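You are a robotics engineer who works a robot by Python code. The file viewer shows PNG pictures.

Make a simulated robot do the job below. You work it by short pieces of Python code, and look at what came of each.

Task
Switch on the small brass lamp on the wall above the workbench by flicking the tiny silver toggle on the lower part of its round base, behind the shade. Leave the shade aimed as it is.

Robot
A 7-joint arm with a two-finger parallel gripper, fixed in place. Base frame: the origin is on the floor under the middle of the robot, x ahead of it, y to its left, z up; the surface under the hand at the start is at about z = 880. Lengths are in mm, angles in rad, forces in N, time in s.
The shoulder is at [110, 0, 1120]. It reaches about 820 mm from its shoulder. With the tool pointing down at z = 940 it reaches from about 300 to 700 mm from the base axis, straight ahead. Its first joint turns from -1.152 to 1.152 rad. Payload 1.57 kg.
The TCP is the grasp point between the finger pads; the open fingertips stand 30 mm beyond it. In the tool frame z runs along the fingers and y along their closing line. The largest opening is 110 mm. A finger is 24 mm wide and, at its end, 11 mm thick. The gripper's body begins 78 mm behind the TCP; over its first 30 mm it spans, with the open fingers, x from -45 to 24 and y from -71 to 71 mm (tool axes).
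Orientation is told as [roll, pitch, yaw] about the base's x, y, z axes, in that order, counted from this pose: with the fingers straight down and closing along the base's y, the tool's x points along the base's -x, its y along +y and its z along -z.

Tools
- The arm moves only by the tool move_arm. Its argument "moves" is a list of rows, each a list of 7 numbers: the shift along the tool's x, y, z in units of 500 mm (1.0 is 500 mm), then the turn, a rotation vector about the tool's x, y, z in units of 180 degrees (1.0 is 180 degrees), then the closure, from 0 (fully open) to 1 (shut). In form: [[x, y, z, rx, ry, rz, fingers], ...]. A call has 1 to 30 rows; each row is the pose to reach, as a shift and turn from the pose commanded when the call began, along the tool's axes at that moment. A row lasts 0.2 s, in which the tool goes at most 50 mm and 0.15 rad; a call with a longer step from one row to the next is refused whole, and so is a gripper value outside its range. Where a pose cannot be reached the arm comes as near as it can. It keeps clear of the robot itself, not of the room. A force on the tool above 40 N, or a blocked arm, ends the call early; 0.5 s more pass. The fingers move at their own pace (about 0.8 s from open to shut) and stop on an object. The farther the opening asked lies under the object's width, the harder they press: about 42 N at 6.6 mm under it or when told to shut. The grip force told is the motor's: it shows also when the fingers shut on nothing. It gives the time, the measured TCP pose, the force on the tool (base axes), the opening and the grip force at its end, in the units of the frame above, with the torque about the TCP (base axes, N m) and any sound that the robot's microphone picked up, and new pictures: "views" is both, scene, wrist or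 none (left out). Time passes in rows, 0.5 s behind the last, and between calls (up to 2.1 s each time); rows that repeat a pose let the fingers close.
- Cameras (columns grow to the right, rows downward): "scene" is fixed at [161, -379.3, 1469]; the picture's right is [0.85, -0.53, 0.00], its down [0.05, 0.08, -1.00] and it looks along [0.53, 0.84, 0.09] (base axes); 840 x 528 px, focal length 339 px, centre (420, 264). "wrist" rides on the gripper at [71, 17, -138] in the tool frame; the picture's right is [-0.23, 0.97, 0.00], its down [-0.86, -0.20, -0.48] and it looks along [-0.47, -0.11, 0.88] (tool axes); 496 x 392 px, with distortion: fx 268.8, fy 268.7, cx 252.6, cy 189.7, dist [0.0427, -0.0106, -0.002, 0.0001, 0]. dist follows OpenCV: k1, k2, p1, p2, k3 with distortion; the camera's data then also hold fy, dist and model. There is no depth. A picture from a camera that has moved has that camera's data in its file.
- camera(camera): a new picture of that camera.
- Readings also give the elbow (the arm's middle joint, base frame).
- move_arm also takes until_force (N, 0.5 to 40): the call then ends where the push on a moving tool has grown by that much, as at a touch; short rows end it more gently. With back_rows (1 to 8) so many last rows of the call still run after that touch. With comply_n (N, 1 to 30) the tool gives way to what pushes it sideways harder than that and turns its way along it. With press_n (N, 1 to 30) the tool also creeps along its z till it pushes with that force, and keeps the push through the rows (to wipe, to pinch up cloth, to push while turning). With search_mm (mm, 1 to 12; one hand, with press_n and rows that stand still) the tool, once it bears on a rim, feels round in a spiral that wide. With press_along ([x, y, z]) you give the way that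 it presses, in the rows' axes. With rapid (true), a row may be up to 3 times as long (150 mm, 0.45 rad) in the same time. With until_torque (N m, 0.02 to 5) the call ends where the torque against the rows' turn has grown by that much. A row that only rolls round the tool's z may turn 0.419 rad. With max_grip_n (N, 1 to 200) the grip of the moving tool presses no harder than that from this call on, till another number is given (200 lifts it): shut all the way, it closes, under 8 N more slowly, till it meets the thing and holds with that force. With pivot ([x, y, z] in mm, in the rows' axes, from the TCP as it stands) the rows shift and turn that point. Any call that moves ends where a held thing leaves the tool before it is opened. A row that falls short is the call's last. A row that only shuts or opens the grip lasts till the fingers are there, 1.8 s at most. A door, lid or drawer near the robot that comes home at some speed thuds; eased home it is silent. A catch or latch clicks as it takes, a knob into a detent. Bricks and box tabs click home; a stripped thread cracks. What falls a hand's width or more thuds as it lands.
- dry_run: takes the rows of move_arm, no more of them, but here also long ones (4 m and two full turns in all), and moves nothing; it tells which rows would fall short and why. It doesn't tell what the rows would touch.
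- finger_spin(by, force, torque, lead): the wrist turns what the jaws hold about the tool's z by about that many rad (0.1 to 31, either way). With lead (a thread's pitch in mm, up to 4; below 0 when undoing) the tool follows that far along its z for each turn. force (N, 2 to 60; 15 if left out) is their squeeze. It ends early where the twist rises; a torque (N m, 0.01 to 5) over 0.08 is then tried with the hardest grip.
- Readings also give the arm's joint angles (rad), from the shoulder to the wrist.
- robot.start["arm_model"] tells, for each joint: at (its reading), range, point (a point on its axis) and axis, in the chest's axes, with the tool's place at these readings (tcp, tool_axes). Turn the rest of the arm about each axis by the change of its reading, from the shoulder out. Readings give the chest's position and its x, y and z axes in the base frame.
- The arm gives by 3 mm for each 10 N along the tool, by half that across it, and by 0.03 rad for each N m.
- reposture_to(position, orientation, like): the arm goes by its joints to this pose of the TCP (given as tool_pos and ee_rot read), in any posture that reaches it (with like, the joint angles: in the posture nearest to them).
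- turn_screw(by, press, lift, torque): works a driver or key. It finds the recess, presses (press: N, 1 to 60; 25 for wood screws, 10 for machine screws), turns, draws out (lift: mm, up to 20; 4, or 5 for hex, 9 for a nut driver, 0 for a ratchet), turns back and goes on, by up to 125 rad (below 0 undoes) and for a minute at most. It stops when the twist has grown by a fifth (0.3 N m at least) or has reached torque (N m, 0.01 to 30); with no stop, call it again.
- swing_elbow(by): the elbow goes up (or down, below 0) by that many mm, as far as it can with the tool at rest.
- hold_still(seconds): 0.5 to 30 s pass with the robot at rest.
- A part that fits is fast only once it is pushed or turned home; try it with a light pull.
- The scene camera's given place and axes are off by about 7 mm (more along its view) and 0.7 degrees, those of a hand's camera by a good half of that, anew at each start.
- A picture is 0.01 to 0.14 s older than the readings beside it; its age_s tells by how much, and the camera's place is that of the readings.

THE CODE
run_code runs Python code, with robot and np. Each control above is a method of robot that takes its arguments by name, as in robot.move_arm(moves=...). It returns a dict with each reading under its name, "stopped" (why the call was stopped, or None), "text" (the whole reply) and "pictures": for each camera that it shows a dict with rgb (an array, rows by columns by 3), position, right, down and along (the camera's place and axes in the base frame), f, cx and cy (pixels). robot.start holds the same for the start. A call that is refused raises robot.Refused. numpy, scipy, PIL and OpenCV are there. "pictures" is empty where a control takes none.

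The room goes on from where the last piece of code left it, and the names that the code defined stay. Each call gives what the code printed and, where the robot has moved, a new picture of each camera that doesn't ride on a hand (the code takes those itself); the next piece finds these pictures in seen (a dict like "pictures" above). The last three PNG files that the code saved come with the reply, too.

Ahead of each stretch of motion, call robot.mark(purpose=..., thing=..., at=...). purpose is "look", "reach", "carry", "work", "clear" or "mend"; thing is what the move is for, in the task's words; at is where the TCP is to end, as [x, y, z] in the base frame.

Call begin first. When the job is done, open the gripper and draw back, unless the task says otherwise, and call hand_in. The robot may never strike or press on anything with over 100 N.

Request:
begin()

```text
The code runs in /workdir/runs/start0.
clock: 0.0
tool_pos: [332.6, 106.1, 1326.0]
ee_rot: [0.0, 0.001, 0.0]
force: [0.1, -0.5, 0.5]
wrist_torque: [0.0, -0.01, 0.01]
gripper_width: 110.0
gripper_force: 0.1
joint angles: [-0.604, -0.019, 0.031, 1.257, 0.0, 1.904, 0.635]
elbow: [124.7, 10.3, 1453.5]
chest position: [110.0, 0.2, 1119.2]
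chest axes: [[1.0, 0.0, 0.0], [0.0, 1.0, 0.0], [0.0, 0.0, 1.0]]
at 0 s; pictures: scene
```

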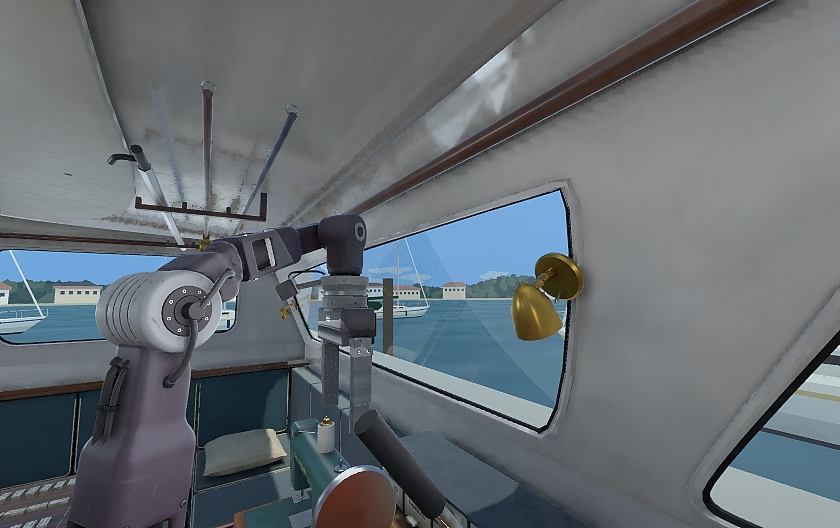

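```python
from PIL import Image
import cv2
print(robot.start.keys())
print(robot.start['arm_model'])
s=robot.camera(camera='scene')['pictures']['scene']
w=robot.camera(camera='wrist')['pictures']['wrist']
for p in (s,w): print({k:v for k,v in p.items() if k!='rgb'})
Image.fromarray(s['rgb']).crop((490,230,610,360)).resize((960,1040),Image.BICUBIC).save('a.png')
Image.fromarray(w['rgb']).resize((992,784),Image.BICUBIC).save('b.png')
Image.fromarray(s['rgb']).resize((1680,1056),Image.BICUBIC).save('c.png')
```

```text
dict_keys(['stopped', 'text', 'clock', 'tool_pos', 'ee_rot', 'force', 'wrist_torque', 'gripper_width', 'gripper_force', 'joint angles', 'elbow', 'chest position', 'chest axes', 'pictures', 'arm_model'])
{'at': [-0.60441, -0.0199, 0.03089, 1.25751, 0.00052, 1.90398, 0.63547], 'range': [[-1.11701, 1.11701], [-1.46608, 2.05949], [-2.56563, 2.56563], [0.03491, 2.56563], [-2.86234, 2.86234], [-2.00713, 2.00713], [-3.00197, 3.00197]], 'point': [[0.0, 0.0, -114.0], [0.0, 0.0, 0.0], [-1.7, -1.1, 100.9], [16.2, 12.2, 336.9], [68.3, 50.7, 387.8], [221.8, 106.3, 442.0], [221.8, 106.3, 378.0]], 'axis': [[0.0, 0.0, -1.0], [-0.5683, 0.8228, 0.0], [-0.0164, -0.0113, 0.9998], [-0.5934, 0.8049, -0.0006], [0.7605, 0.5609, 0.3271], [-0.5936, 0.8048, -0.0001], [0.0001, 0.0, -1.0]], 'slides': [False, False, False, False, False, False, False], 'tcp': [221.9, 106.3, 205.0], 'tool_axes': [[-1.0, 0.0, -0.0001], [0.0, 1.0, 0.0], [0.0001, 0.0, -1.0]]}
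{'position': array([ 161. , -379.3, 1469. ]), 'right': array([ 0.8451, -0.5346,  0.    ]), 'down': array([ 0.05  ,  0.079 , -0.9956]), 'along': array([0.5323, 0.8414, 0.0935]), 'f': 338.7, 'cx': 420.0, 'cy': 264.0, 'age_s': 0.02}
{'position': array([ 261.3,  124.1, 1465.5]), 'right': array([0.2266, 0.9739, 0.0011]), 'down': array([ 0.8554, -0.1995,  0.4781]), 'along': array([ 0.4659, -0.1075, -0.8783]), 'f': 268.8, 'cx': 252.6, 'cy': 189.7, 'fy': 268.7, 'dist': array([ 0.0427, -0.0106, -0.002 ,  0.0001,  0.    ]), 'model': 'radial', 'age_s': 0.019}
at 0 s; pictures: a.png, b.png, c.png
```

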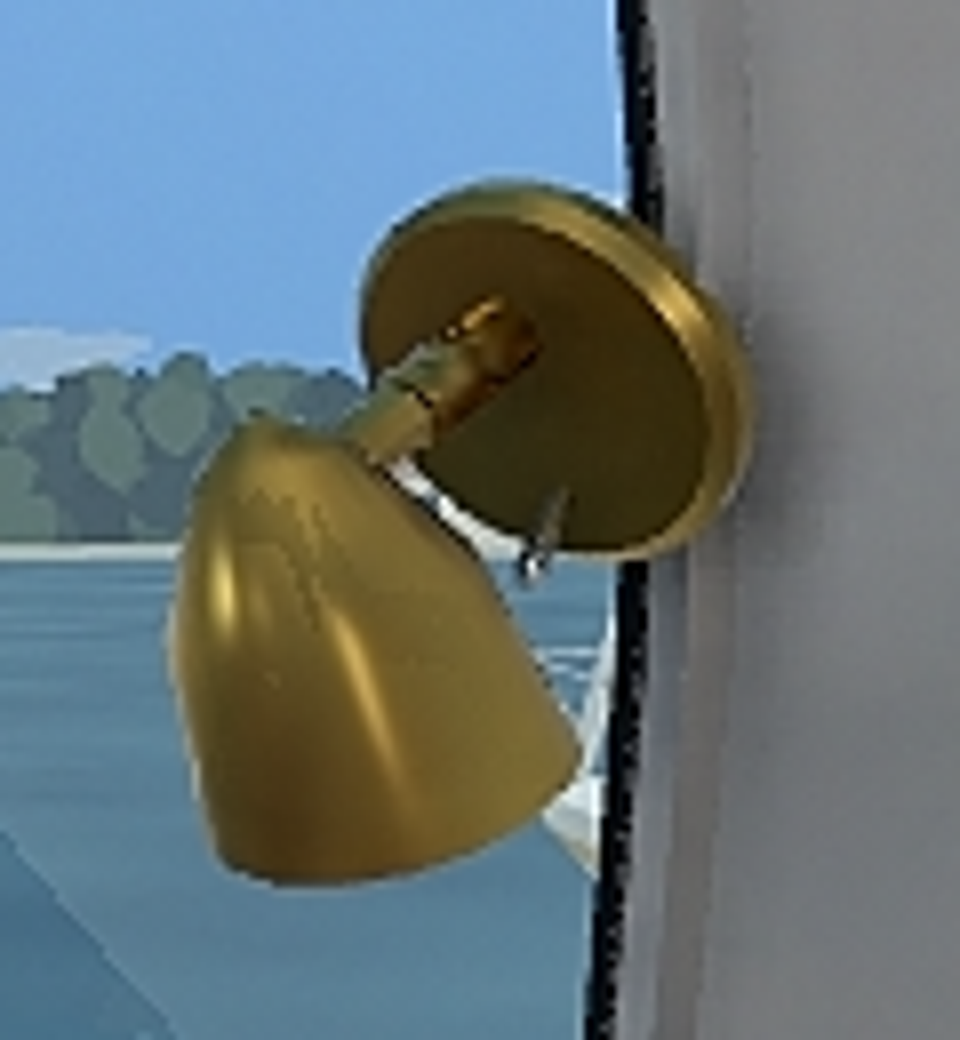

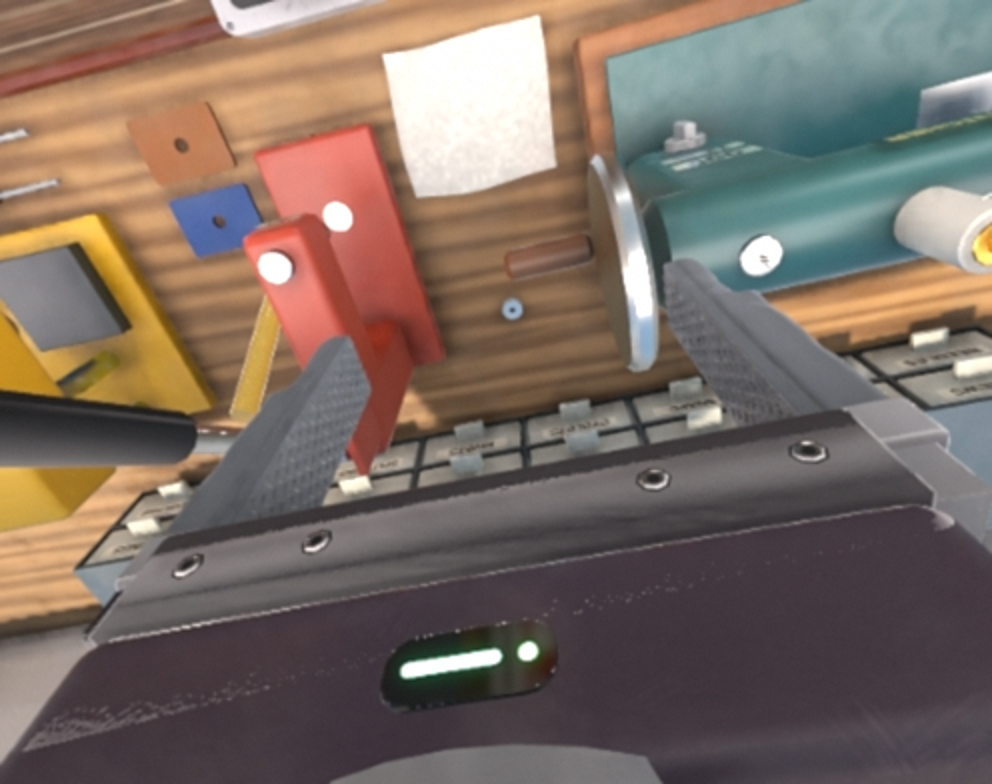

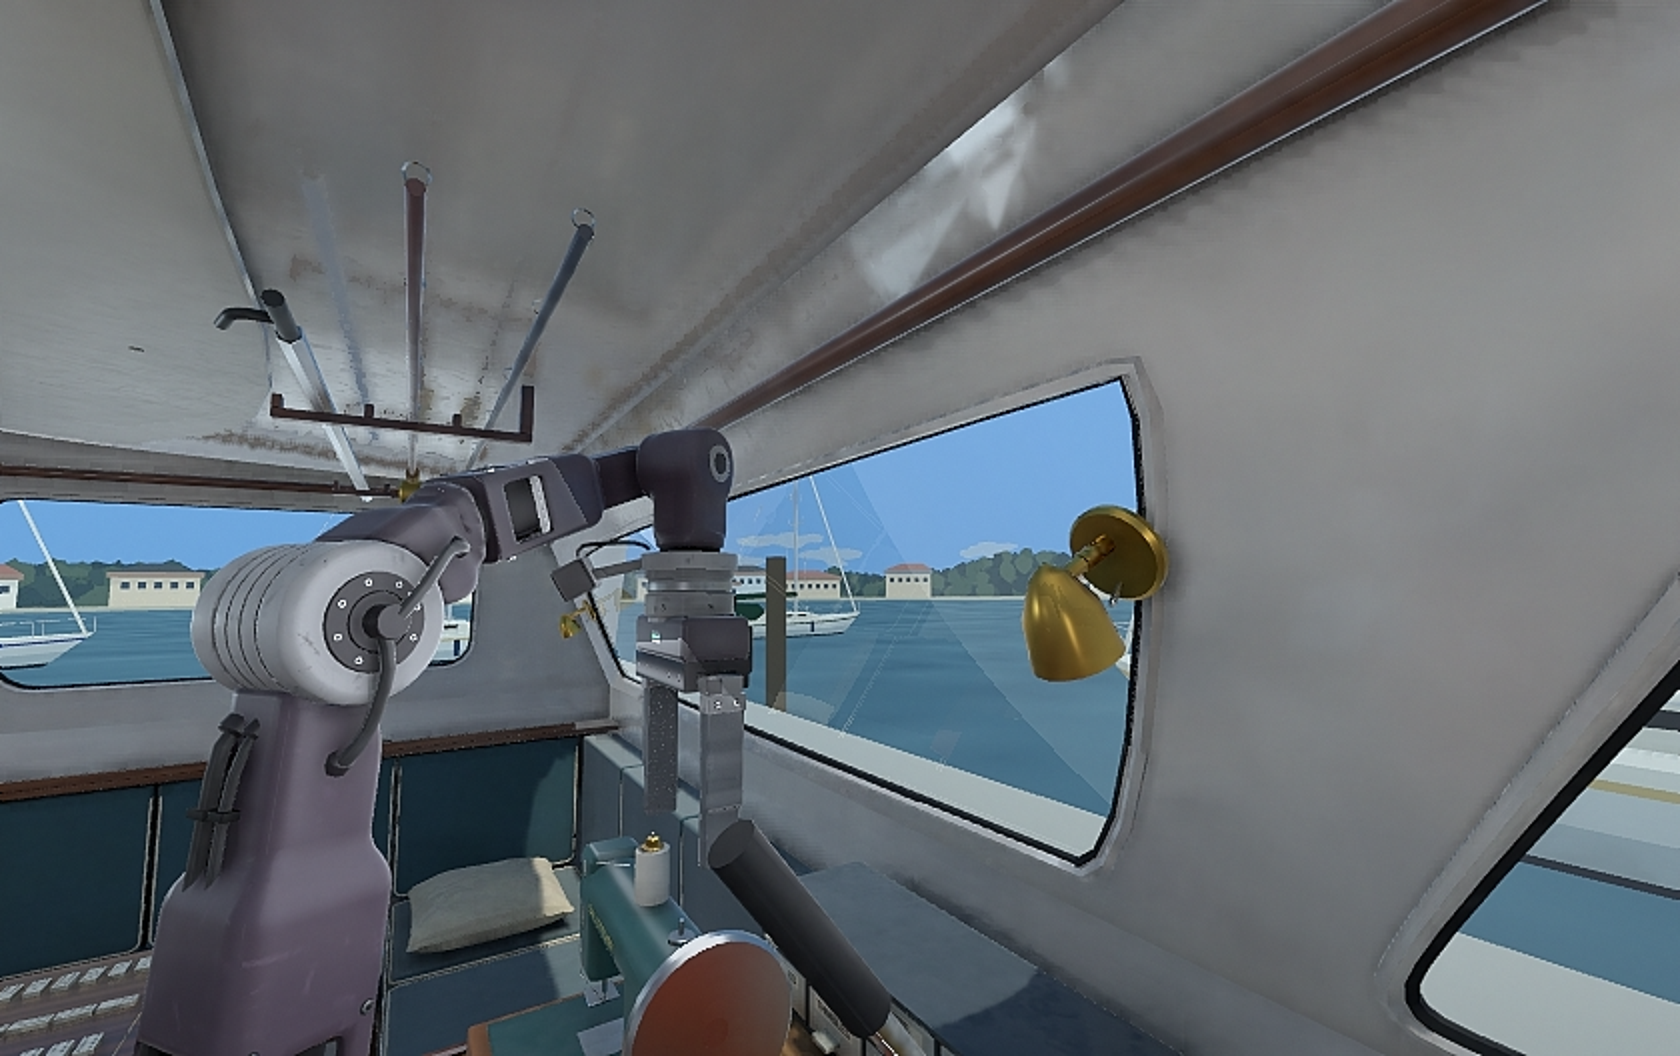

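```python
def avg(cam,n=8):
    ps=[robot.camera(camera=cam)['pictures'][cam] for _ in range(n)]
    p=dict(ps[0]); p['rgb']=np.mean([q['rgb'].astype(float) for q in ps],0)
    return p
def crop(p,box,k,name,gamma=1.0,grid=10,pts=None):
    from PIL import ImageDraw
    a=np.clip(255*(p['rgb']/255.)**gamma,0,255).astype(np.uint8)
    im=Image.fromarray(a).crop(box).resize(((box[2]-box[0])*k,(box[3]-box[1])*k),Image.BICUBIC)
    d=ImageDraw.Draw(im)
    if grid:
        for x in range((box[0]//grid+1)*grid,box[2],grid):
            X=(x-box[0]+.5)*k; d.line([X,0,X,8],fill='red'); d.text((X+2,8),str(x),fill='red')
        for y in range((box[1]//grid+1)*grid,box[3],grid):
            Y=(y-box[1]+.5)*k; d.line([0,Y,8,Y],fill='red'); d.text((10,Y-4),str(y),fill='red')
    if pts is not None:
        for P,c in pts:
            for u,v in P:
                X=(u-box[0]+.5)*k;Y=(v-box[1]+.5)*k; d.ellipse([X-1.5,Y-1.5,X+1.5,Y+1.5],fill=c)
    im.save(name)
def ray(p,u,v):
    if 'dist' in p:
        K=np.array([[p['f'],0,p['cx']],[0,p['fy'],p['cy']],[0,0,1]])
        x,y=cv2.undistortPoints(np.array([[[u,v]]],float),K,np.array(p['dist']))[0,0]
    else: x=(u-p['cx'])/p['f']; y=(v-p['cy'])/p['f']
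    d=p['along']+x*p['right']+y*p['down']; return d/np.linalg.norm(d)
def proj(p,P):
    P=np.atleast_2d(P)-p['position']
    c=np.stack([P@p['right'],P@p['down'],P@p['along']],1)
    K=np.array([[p['f'],0,p['cx']],[0,p.get('fy',p['f']),p['cy']],[0,0,1]])
    return cv2.projectPoints(c,np.zeros(3),np.zeros(3),K,np.array(p.get('dist',np.zeros(5)),float))[0][:,0]
def tri(obs):
    A=np.zeros((3,3));b=np.zeros(3)
    for p,u,v in obs:
        d=ray(p,u,v);M=np.eye(3)-np.outer(d,d);A+=M;b+=M@p['position']
    X=np.linalg.solve(A,b)
    return X,[np.round(proj(p,X)[0]-[u,v],1) for p,u,v in obs]
np.set_printoptions(suppress=True,precision=3)
S0=avg('scene');W0=avg('wrist',3)
crop(S0,(505,245,595,350),10,'a.png',0.7)
crop(S0,(540,280,580,315),24,'b.png',0.6,5)
print('handle low',tri([(S0,436,511),(W0,97,219)]))
print('spool top',tri([(S0,326,418),(W0,497,123)]))
print(proj(S0,[[332.6,106.1-60,1296],[332.6,106.1+60,1296]]))
d=ray(S0,366,421)
for y in (-120,-100,-80,-60): print(S0['position']+d*(y-S0['position'][1])/d[1])
crop(S0,(270,270,400,450),6,'c.png',0.7)
```

```text
handle low (array([ 379.683,  -63.7  , 1239.968]), [array([-0.9,  0.9]), array([-0. ,  1.3])])
spool top (array([ 376.55 ,  319.192, 1223.832]), [array([-1.3,  0.5]), array([-0.6,  3.2])])
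[[355.56  431.689]
 [327.058 405.999]]
[ 274.26  -120.    1369.938]
[ 282.996 -100.    1362.297]
[ 291.732  -80.    1354.656]
[ 300.467  -60.    1347.016]
at 0 s; pictures: a.png, b.png, c.png
```

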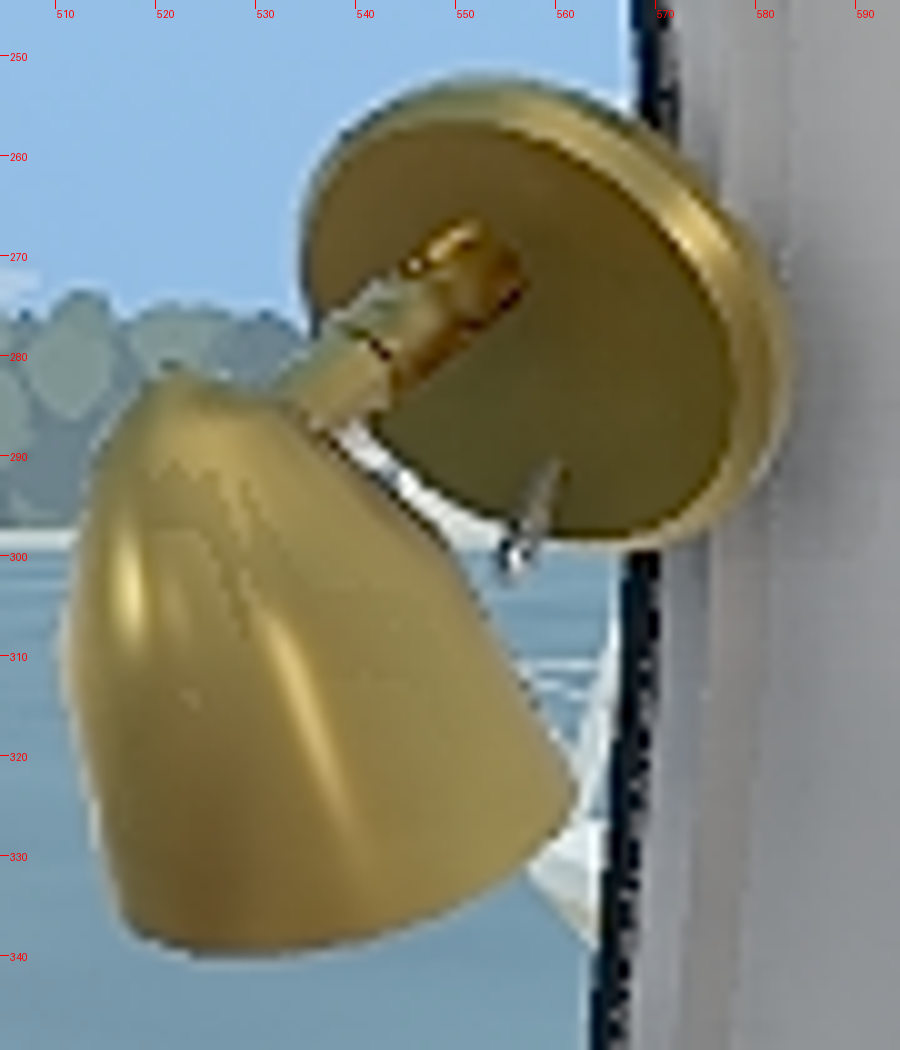

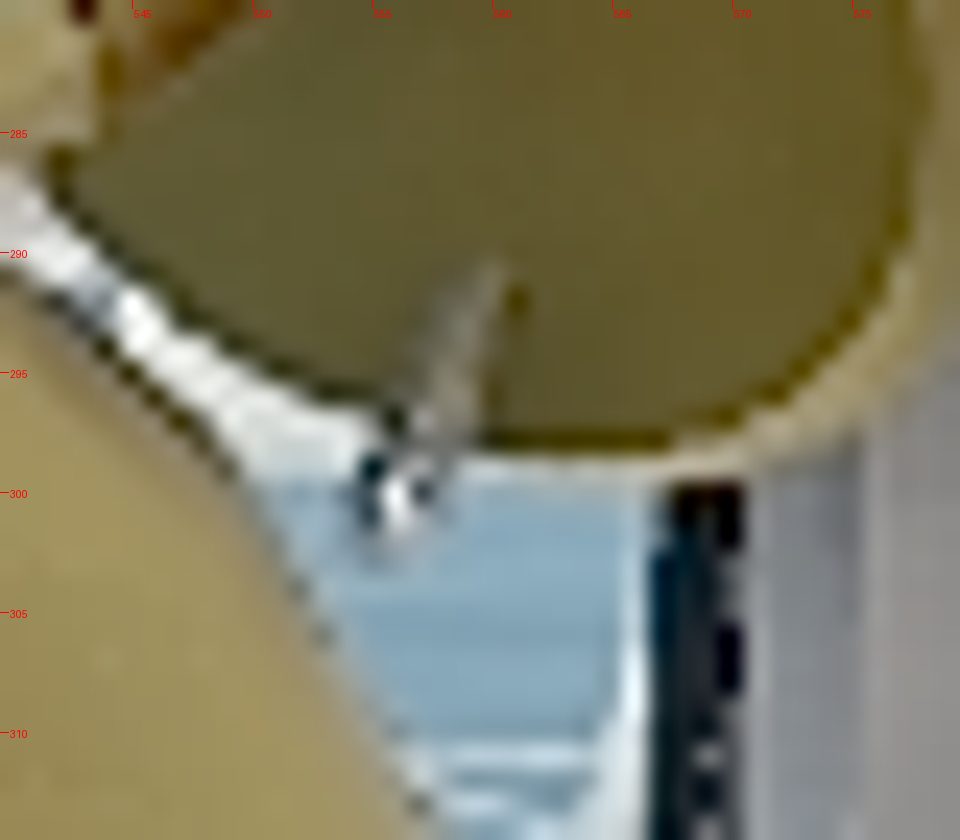

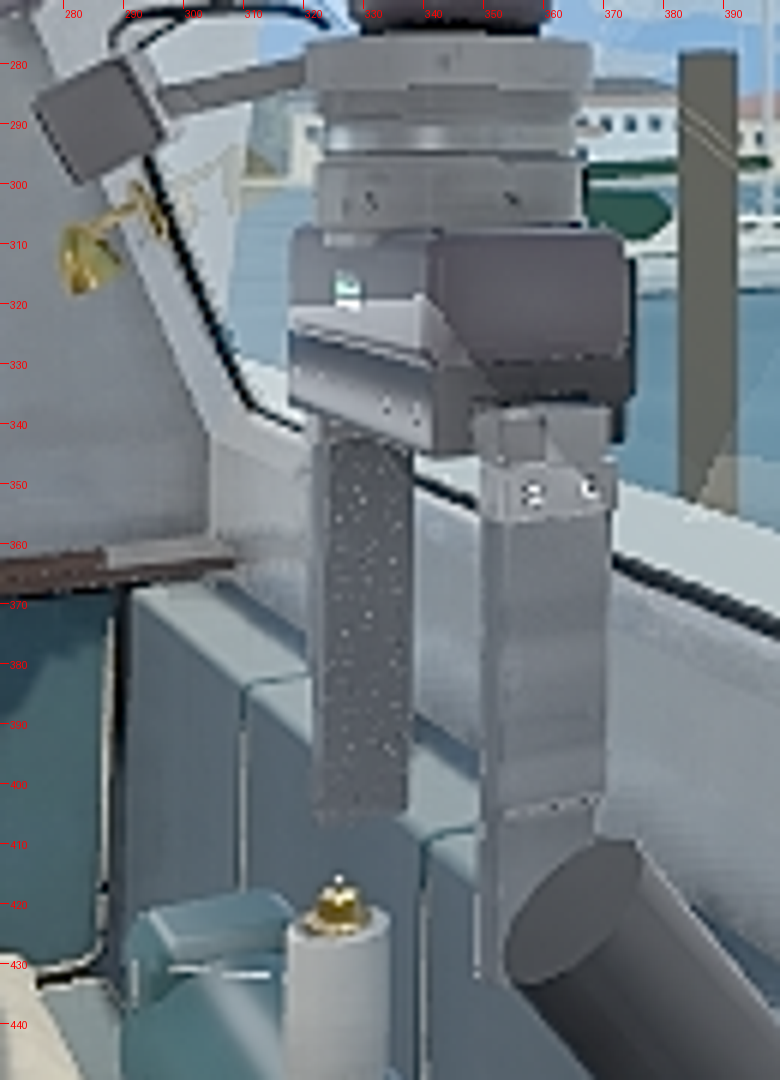

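```python
from scipy.optimize import least_squares
from scipy.spatial.transform import Rotation as Rot, Slerp
E0=np.array([(460,122),(380,145),(320,205),(302,265),(312,330),(372,430),(450,495),(550,535),(620,540),(700,505),(735,430),(735,360),(700,280),(640,205),(560,145)])/10+[504.5,244.5]
def nrm(a,b): return np.array([-np.cos(a)*np.cos(b),np.sin(a)*np.cos(b),-np.sin(b)])
def onplane(p,u,v,C,n):
    d=ray(p,u,v); return p['position']+d*((C-p['position'])@n)/(d@n)
def res(x):
    C=x[:3];n=nrm(*x[3:5])
    return [np.linalg.norm(onplane(S0,u,v,C,n)-C)-40 for u,v in E0]
r=least_squares(res,[660,-10,1500,0,0.4]);C=r.x[:3];n=nrm(*r.x[3:5]);print(r.x,n,r.fun)
print('toggle root',onplane(S0,560,291.5,C,n)-C,'stem',onplane(S0,553,271,C,n)-C)
am=robot.start['arm_model'];chest=np.array(robot.start['chest position'])
def fk(q):
    R=np.eye(3);t=np.zeros(3);pts=[]
    for i in range(7):
        p=np.array(am['point'][i]);a=np.array(am['axis'][i]);a=a/np.linalg.norm(a)
        pts.append(R@p+t+chest)
        Ri=Rot.from_rotvec(a*(q[i]-am['at'][i])).as_matrix()
        t=R@(p-Ri@p)+t;R=R@Ri
    return R@np.array(am['tcp'])+t+chest,R@np.array(am['tool_axes']).T,np.array(pts)
print(fk(am['at']))
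```

```text
[ 668.021  -12.862 1499.319    0.01     0.5  ] [-0.877  0.009 -0.48 ] [ 0.461 -0.834 -0.6    0.451  0.587 -0.023 -0.434 -0.394  0.27   0.595
 -0.175 -0.007 -0.601 -0.298  0.906]
toggle root [ 12.532   1.276 -22.89 ] stem [-6.493 -0.172 11.869]
(array([ 331.9,  106.5, 1324.2]), array([[-1.,  0.,  0.],
       [ 0.,  1.,  0.],
       [-0.,  0., -1.]]), array([[ 110. ,    0.2, 1005.2],
       [ 110. ,    0.2, 1119.2],
       [ 108.3,   -0.9, 1220.1],
       [ 126.2,   12.4, 1456.1],
       [ 178.3,   50.9, 1507. ],
       [ 331.8,  106.5, 1561.2],
       [ 331.8,  106.5, 1497.2]]))
at 0 s; pictures: none, as the robot has not moved
```

```python
R0=np.diag([-1.,1,-1])
def pose(r): return np.array(r['tool_pos'],float),Rot.from_euler('xyz',r['ee_rot']).as_matrix()@R0
def rows_for(P0,Ra,path,g):
    out=[]
    for i,(P,R) in enumerate(path):
        gi=g[i] if hasattr(g,'__len__') else g
        out.append([*map(float,Ra.T@(P-P0)/500),*map(float,Rot.from_matrix(Ra.T@R).as_rotvec()/np.pi),float(gi)])
    return out
def line(P0,Ra,P1,Rb,N,ease=True):
    sl=Slerp([0,1],Rot.from_matrix([Ra,Rb]))
    t=np.arange(1,N+1)/N
    if ease: t=0.4*t+0.6*(1-np.cos(np.pi*t))/2
    t=np.clip(t,0,1)
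    return [(P0+(P1-P0)*a,sl(a).as_matrix()) for a in t]
n0=np.array([-0.877,0,-0.48]);n0/=np.linalg.norm(n0);Y=np.array([0,1.,0]);u0=np.cross(Y,n0);print(u0)
def ori(th,n=n0,u=u0):
    y=np.cross(n,u)
    z=-np.cos(th)*y-np.sin(th)*n;x=-u
    return np.stack([x,np.cross(z,x),z],1)
R1=ori(np.radians(36));print(R1)
Pc,Rc=pose(robot.start)
P1=np.array([565,100,1425.])
print(Rot.from_matrix(Rc.T@R1).magnitude())
path=line(Pc,Rc,P1,R1,22)
rows=rows_for(Pc,Rc,path,np.clip(np.arange(1,23)/10,0,1))
print(robot.dry_run(moves=rows)['text'])
q=np.array(am['at']);lo,hi=np.array(am['range']).T
for P,R in path:
    def f(x):
        p,Rr,_=fk(x);return np.r_[(p-P),300*Rot.from_matrix(R.T@Rr).as_rotvec(),3*(x-q)]
    q=least_squares(f,q,bounds=(lo,hi)).x
    p,_,pts=fk(q);print(q.round(2),pts[3].round(),pts[5].round(),(P+R@[71,17,-138]).round())
for uv in [(0,318),(40,290),(490,165),(470,203)]:
    print([onplane(W0,*uv,np.array([0,0,z]),np.array([0,0,1.])).round() for z in (880,1000,1100)])
```

```text
[-0.48   0.     0.877]
[[ 0.48   0.71   0.516]
 [-0.     0.588 -0.809]
 [-0.877  0.388  0.282]]
2.1993331305695905
every row is in reach
[-0.61 -0.02  0.04  1.25 -0.03  1.89  0.66] [ 125.   12. 1456.] [ 328.  109. 1565.] [ 262.  126. 1463.]
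[-0.62 -0.03  0.05  1.26 -0.08  1.86  0.7 ] [ 123.   11. 1456.] [ 322.  113. 1567.] [ 262.  130. 1461.]
[-0.64 -0.04  0.07  1.28 -0.14  1.82  0.75] [ 120.   10. 1456.] [ 316.  118. 1568.] [ 262.  135. 1459.]
[-0.65 -0.05  0.1   1.3  -0.21  1.78  0.81] [ 117.    9. 1457.] [ 308.  125. 1568.] [ 264.  141. 1455.]
[-0.66 -0.06  0.12  1.33 -0.29  1.73  0.88] [ 114.    7. 1457.] [ 301.  133. 1567.] [ 266.  148. 1450.]
[-0.67 -0.07  0.15  1.37 -0.38  1.68  0.96] [ 111.    6. 1457.] [ 293.  142. 1564.] [ 270.  155. 1443.]
[-0.69 -0.07  0.18  1.42 -0.49  1.63  1.06] [ 109.    6. 1457.] [ 287.  153. 1558.] [ 276.  164. 1436.]
[-0.69 -0.07  0.21  1.48 -0.6   1.58  1.17] [ 109.    7. 1457.] [ 281.  165. 1549.] [ 285.  172. 1426.]
[-0.7  -0.06  0.23  1.53 -0.72  1.54  1.29] [ 110.    9. 1457.] [ 279.  179. 1538.] [ 295.  181. 1416.]
[-0.71 -0.04  0.25  1.59 -0.85  1.51  1.42] [ 114.   12. 1456.] [ 279.  193. 1524.] [ 309.  189. 1405.]
[-0.71 -0.02  0.26  1.64 -0.97  1.5   1.56] [ 121.   18. 1456.] [ 282.  207. 1508.] [ 325.  197. 1393.]
[-0.71  0.02  0.26  1.69 -1.1   1.5   1.69] [ 129.   26. 1455.] [ 289.  221. 1491.] [ 344.  204. 1382.]
[-0.72  0.06  0.25  1.72 -1.22  1.52  1.82] [ 141.   36. 1453.] [ 299.  234. 1472.] [ 365.  210. 1371.]
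[-0.72  0.11  0.23  1.74 -1.33  1.56  1.94] [ 154.   47. 1451.] [ 312.  246. 1454.] [ 388.  215. 1362.]
[-0.72  0.17  0.2   1.74 -1.43  1.6   2.05] [ 169.   59. 1446.] [ 328.  257. 1436.] [ 411.  219. 1353.]
[-0.71  0.23  0.18  1.72 -1.52  1.64  2.14] [ 184.   71. 1441.] [ 346.  266. 1419.] [ 434.  221. 1346.]
[-0.71  0.29  0.15  1.7  -1.59  1.68  2.21] [ 199.   82. 1434.] [ 364.  273. 1404.] [ 457.  223. 1341.]
[-0.7   0.35  0.12  1.66 -1.65  1.72  2.27] [ 214.   93. 1427.] [ 383.  279. 1391.] [ 478.  223. 1337.]
[-0.7   0.4   0.09  1.62 -1.7   1.75  2.31] [ 228.  102. 1419.] [ 401.  284. 1379.] [ 498.  223. 1334.]
[-0.69  0.45  0.06  1.57 -1.74  1.78  2.35] [ 240.  110. 1411.] [ 417.  288. 1370.] [ 515.  223. 1332.]
[-0.69  0.49  0.04  1.53 -1.77  1.8   2.37] [ 250.  117. 1403.] [ 431.  290. 1363.] [ 529.  222. 1331.]
[-0.68  0.52  0.02  1.49 -1.79  1.82  2.39] [ 258.  122. 1397.] [ 443.  292. 1358.] [ 540.  222. 1330.]
[array([ 847., -846.,  880.]), array([ 727., -647., 1000.]), array([ 627., -481., 1100.])]
[array([ 763., -652.,  880.]), array([ 661., -493., 1000.]), array([ 575., -360., 1100.])]
[array([634., 600., 880.]), array([ 558.,  503., 1000.]), array([ 494.,  421., 1100.])]
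[array([733., 572., 880.]), array([ 636.,  480., 1000.]), array([ 556.,  404., 1100.])]
at 0 s; pictures: scene
```

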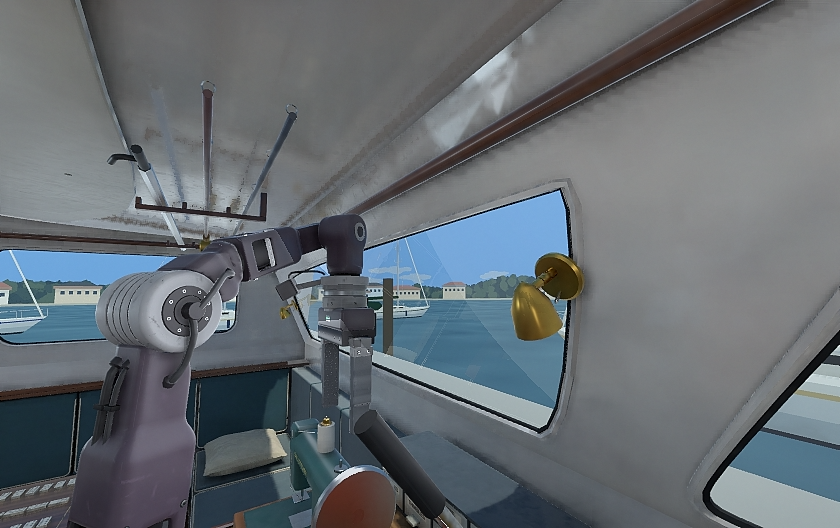

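```python
P1=np.array([578,108,1420.])
path=line(Pc,Rc,P1,R1,22)
robot.mark(purpose='reach',thing='tiny silver toggle on the lamp base',at=P1.tolist())
r=robot.move_arm(moves=rows_for(Pc,Rc,path,np.clip(np.arange(1,23)/10,0,1)))
print(r['text'])
Pc,Rc=P1,R1
W1=avg('wrist',6);S1=avg('scene',4)
crop(W1,(0,0,496,392),2,'a.png',0.8,50)
```

```text
clock: 4.8
tool_pos: [576.9, 109.6, 1419.9]
ee_rot: [2.189, -1.067, -3.132]
force: [0.1, -0.2, -0.3]
wrist_torque: [0.01, -0.03, -0.02]
gripper_width: 0.3
gripper_force: 32.0
joint angles: [-0.679, 0.576, 0.031, 1.421, -1.794, 1.817, 2.37]
elbow: [272.0, 127.2, 1388.0]
joints allow a turn about the tool's z of: [0.698, -5.411]
chest position: [110.0, 0.2, 1119.2]
chest axes: [[1.0, 0.0, 0.0], [0.0, 1.0, 0.0], [0.0, 0.0, 1.0]]
at 5 s; pictures: scene, a.png
```

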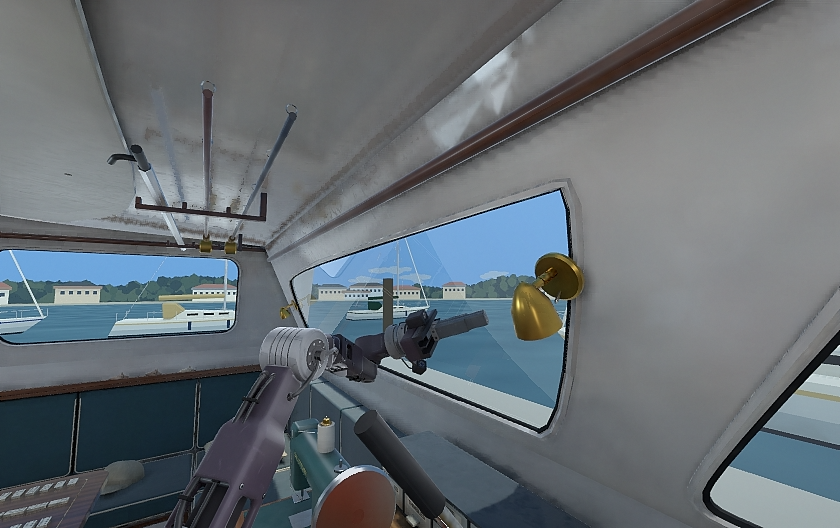

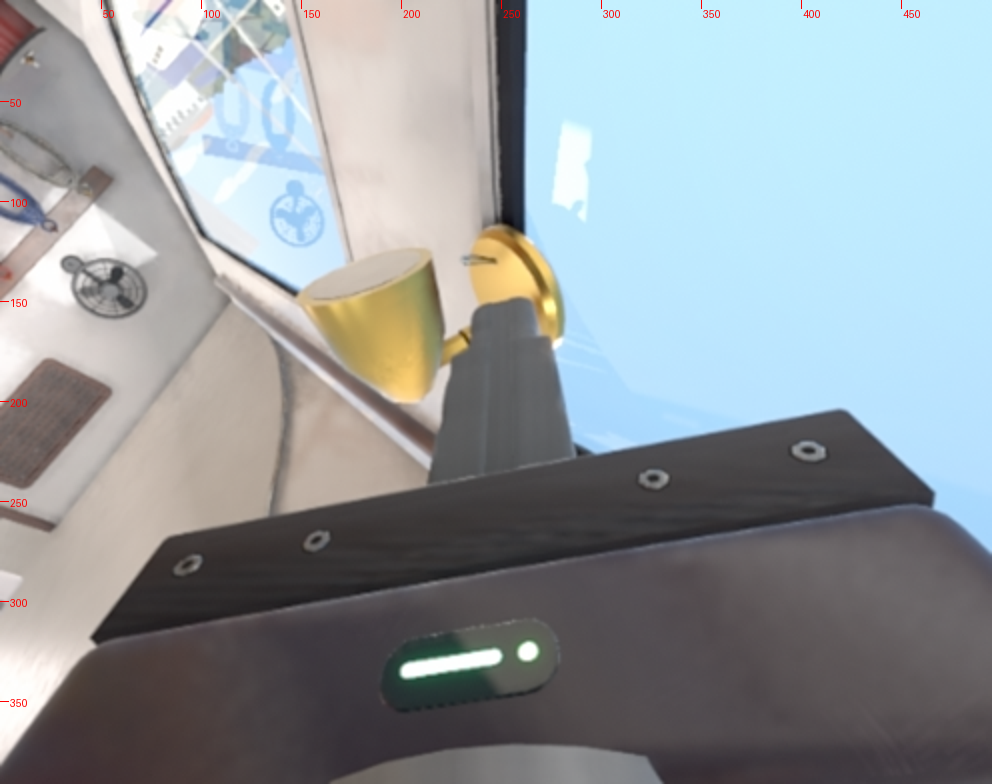

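```python
r1=r
crop(W1,(140,100,300,215),7,'a.png',1.2,10)
crop(W1,(220,105,290,180),14,'b.png',1.3,5)
crop(S1,(420,280,520,350),10,'c.png',0.7,5)
print({k:v for k,v in W1.items() if k!='rgb'})
print(tri([(S0,556.2,300),(W1,232.5,129.5)]),tri([(S0,560,291.5),(W1,246,130.5)]))
P,R=pose(r1);print(R)
tipc=np.array([[x,y,30] for x in(-12,12) for y in (-11,11)])
print(proj(S1,P+tipc@R.T),proj(W1,P+tipc@R.T))
```

```text
{'position': array([ 551.,  232., 1326.]), 'right': array([0.582, 0.569, 0.581]), 'down': array([-0.799,  0.267,  0.538]), 'along': array([ 0.151, -0.777,  0.611]), 'f': 268.8, 'cx': 252.6, 'cy': 189.7, 'fy': 268.7, 'dist': array([ 0.043, -0.011, -0.002,  0.   ,  0.   ]), 'model': 'radial', 'age_s': 0.042}
(array([ 637.696,  -34.619, 1461.987]), [array([0.1, 0.2]), array([0.2, 0.3])]) (array([ 648.783,  -34.134, 1475.88 ]), [array([0. , 0.1]), array([0.1, 0.1])])
[[ 0.483  0.708  0.515]
 [ 0.005  0.586 -0.81 ]
 [-0.876  0.393  0.28 ]]
[[480.597 315.232]
 [482.06  309.897]
 [485.583 326.838]
 [486.877 321.171]] [[241.166 182.911]
 [271.823 176.582]
 [232.273 151.466]
 [264.8   144.289]]
at 5 s; pictures: a.png, b.png, c.png
```

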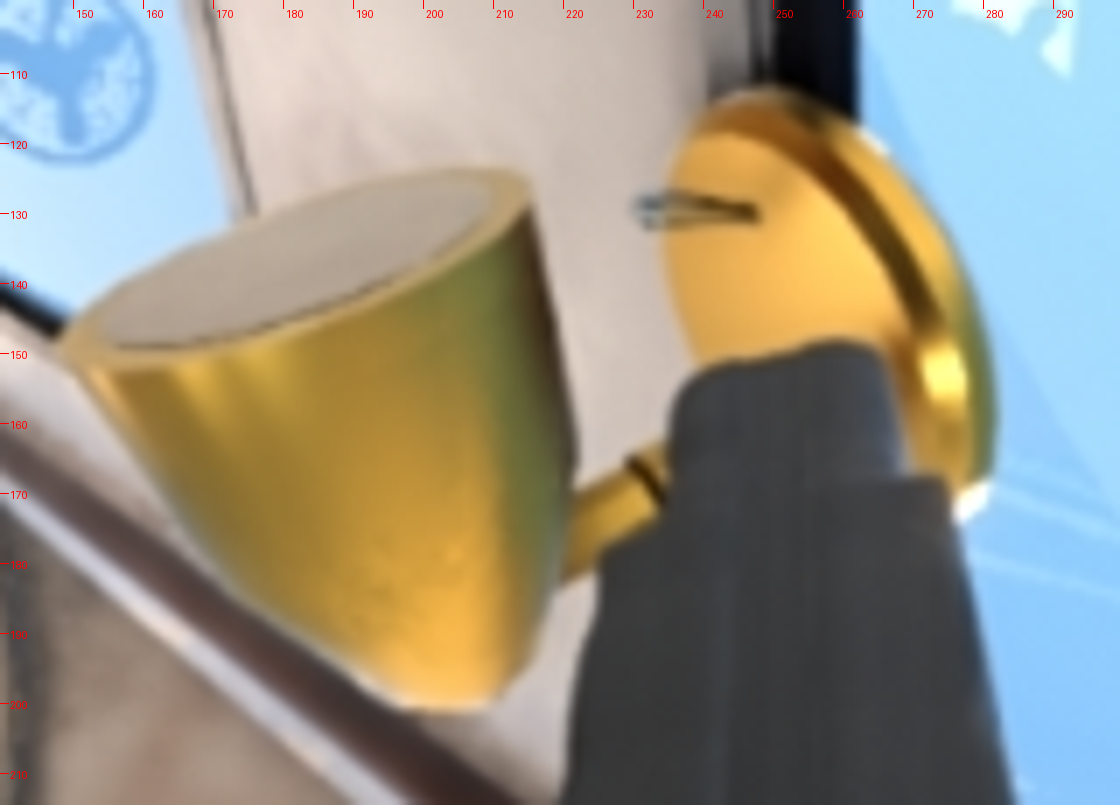

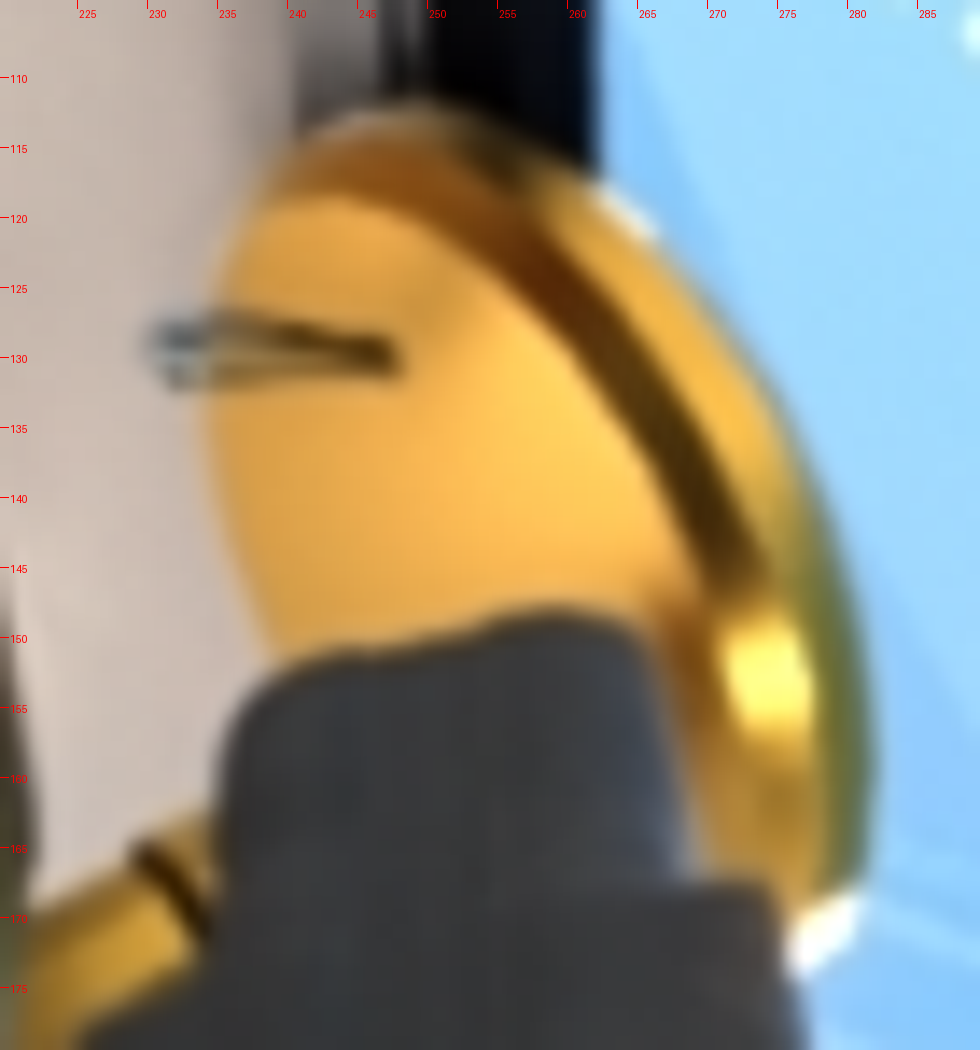

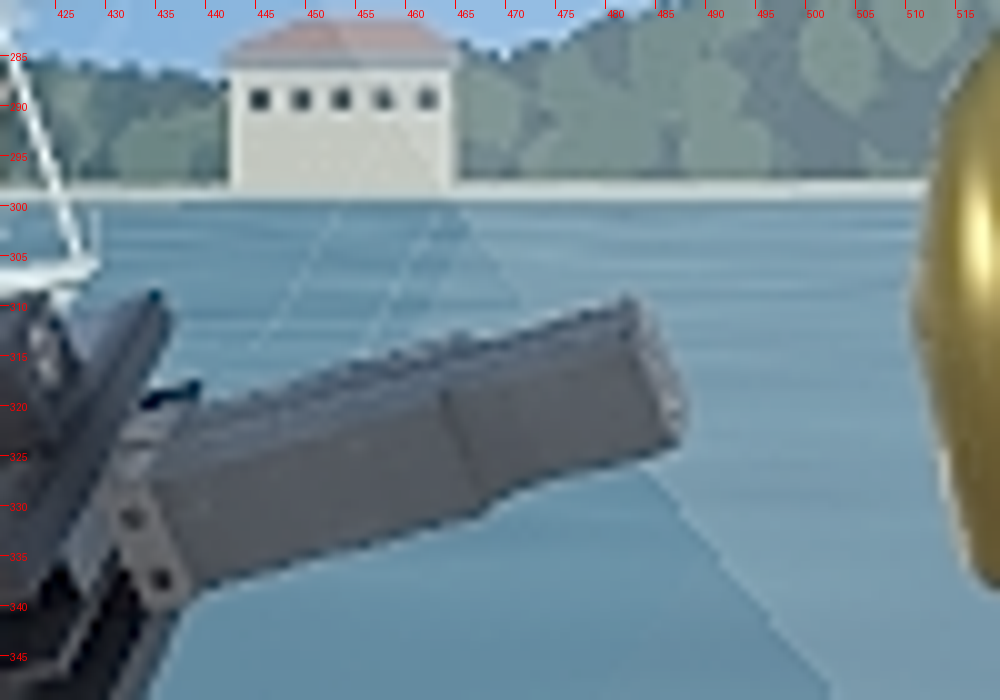

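```python
# finger outline in the tool frame (on the x=+12 face)
P,R=pose(r1)
for uv in [(238,153),(264,149),(235,165),(268,167),(226,179),(275,168),(221,205),(284,213),(213,240),(287,228)]:
    print(uv,(R.T@(onplane(W1,*uv,P+R@[11,0,0],R[:,0])-P)).round(1))
for uv in [(481,314),(486,324),(463.5,319),(468,330.5),(434,327),(439,339)]:
    print(uv,(R.T@(onplane(S1,*uv,P+R@[0,-12,0],R[:,1])-P)).round(1))
sw=np.array([(60,350),(530,205),(520,178),(460,168),(350,185),(240,222),(130,283),(120,430),(200,550),(300,650),(385,705),(490,705),(545,630),(578,460),(560,320)])/7+[139.5,99.5]
rimw=np.array([(110,372),(200,368),(330,335),(450,280)])/7+[139.5,99.5]
ss=np.array([(160,375),(100,455),(70,570),(60,650),(85,800),(120,910),(230,958),(400,935),(520,870),(580,800),(520,690),(450,560),(380,485),(310,425),(230,385)])/10+[504.5,244.5]
fr=np.array([0,.25,.5,.7,.87,1])
def shade(x,N=72,dense=False):
    c=x[:3];a=np.array([x[3],x[4],1]);a/=np.linalg.norm(a);e1=np.cross(Y,a);e1/=np.linalg.norm(e1);e2=np.cross(a,e1)
    t=np.linspace(0,2*np.pi,N,endpoint=False);ring=np.outer(np.cos(t),e1)+np.outer(np.sin(t),e2)
    f=np.linspace(0,1,40) if dense else fr
    return np.concatenate([c+a*x[5]*h+ring*np.interp(h,fr,x[6:12]) for h in f])
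from scipy.spatial import ConvexHull
def hd(pts,q):
    e=ConvexHull(pts).equations;return (q@e[:,:2].T+e[:,2]).max(1)
def res(x):
    X=shade(x);return np.r_[hd(proj(W1,X),sw),1.5*hd(proj(S0,X),ss),hd(proj(W1,X[:72]),rimw)]
fs=least_squares(res,[605,-35,1410,0,0,70,33,32,29,24,17,9]);print(fs.x,fs.fun.round(1))
SH=shade(fs.x,dense=True)
E1=np.array([(205,420),(215,300),(260,215),(330,197),(450,235),(560,330),(650,460),(705,590),(235,560),(275,650)])/14+[219.5,104.5]
def res(x):
    C=x[:3];n=nrm(*x[3:5])
    return [np.linalg.norm(onplane(p,u,v,C,n)-C)-x[5] for p,E in((S0,E0),(W1,E1)) for u,v in E]
fb=least_squares(res,[640,-30,1500,0,0.5,38]);C=fb.x[:3];n=nrm(*fb.x[3:5]);print(fb.x,n,fb.fun.round(1))
ball=tri([(S0,556.2,300),(W1,232.5,129.5)])[0];root=tri([(S0,560.3,291),(W1,247.5,130.3)])[0]
F=np.stack([n0,u0,Y],1)
print('ball',(ball-root)@F,'C',(C-root)@F,root)
import PIL.ImageDraw
L=(SH-root)@F
for uu in range(-70,30,10):
    m=abs(L[:,1]-uu)<2
    if m.any(): print(uu,L[m][L[m][:,0].argmin()].round(1))
crop(W1,(140,100,300,215),7,'a.png',1.2,10,[(proj(W1,shade(fs.x)),'blue')])
crop(S0,(505,245,595,350),10,'b.png',.7,10,[(proj(S0,shade(fs.x)),'blue')])
```

```text
(238, 153) [11.  -7.2 27.5]
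(264, 149) [11.  10.1 24.3]
(235, 165) [11.  -8.1  8.2]
(268, 167) [11.  11.2 -4.6]
(226, 179) [ 11.  -12.1  -8.7]
(275, 168) [11.  14.8 -7.8]
(221, 205) [ 11.  -12.  -35.3]
(284, 213) [ 11.   15.2 -51.1]
(213, 240) [ 11.  -12.4 -59.8]
(287, 228) [ 11.   15.3 -60.8]
(481, 314) [-14.5 -12.   31.9]
(486, 324) [  6.4 -12.   33.1]
(463.5, 319) [-14.2 -12.   -2.1]
(468, 330.5) [  9.8 -12.   -3.1]
(434, 327) [-14.6 -12.  -62.6]
(439, 339) [ 11.5 -12.  -63.6]
[ 593.244  -31.772 1421.633   -0.527   -0.03    74.301   35.494  -32.269
   29.066   23.32    14.064   -8.342] [-0.6 -1.7 -0.3  0.3  0.2 -0.4 -1.8 -1.  -0.6  0.   1.1 -0.1  1.7  1.
  0.5 -0.3 -0.  -0.5  0.4  0.1 -1.   1.   1.5  1.1  1.9 -0.7  0.  -0.7
  0.2 -1.6  0.4  0.8  0.8  0.2]
[ 639.648  -33.416 1497.599    0.002    0.48    37.484] [-0.887  0.002 -0.462] [ 0.3 -0.5 -0.1  0.8  0.7 -0.3 -0.8 -0.7  0.2  0.8  0.1  0.1 -0.6 -0.6
  0.5  0.7  0.3  0.4 -0.4 -0.3  0.2  0.3 -0.4  0.3 -1.1]
ball [18.077 -7.045 -0.971] C [-0.734 23.257  0.232] [ 650.17   -33.648 1476.846]
-20 [ 41.  -21.7   1.9]
-10 [63.1 -8.   0.4]
0 [51.7 -0.5  1.3]
10 [62.6 11.1  1. ]
20 [47.8 18.4  0.8]
at 5 s; pictures: a.png, b.png
```

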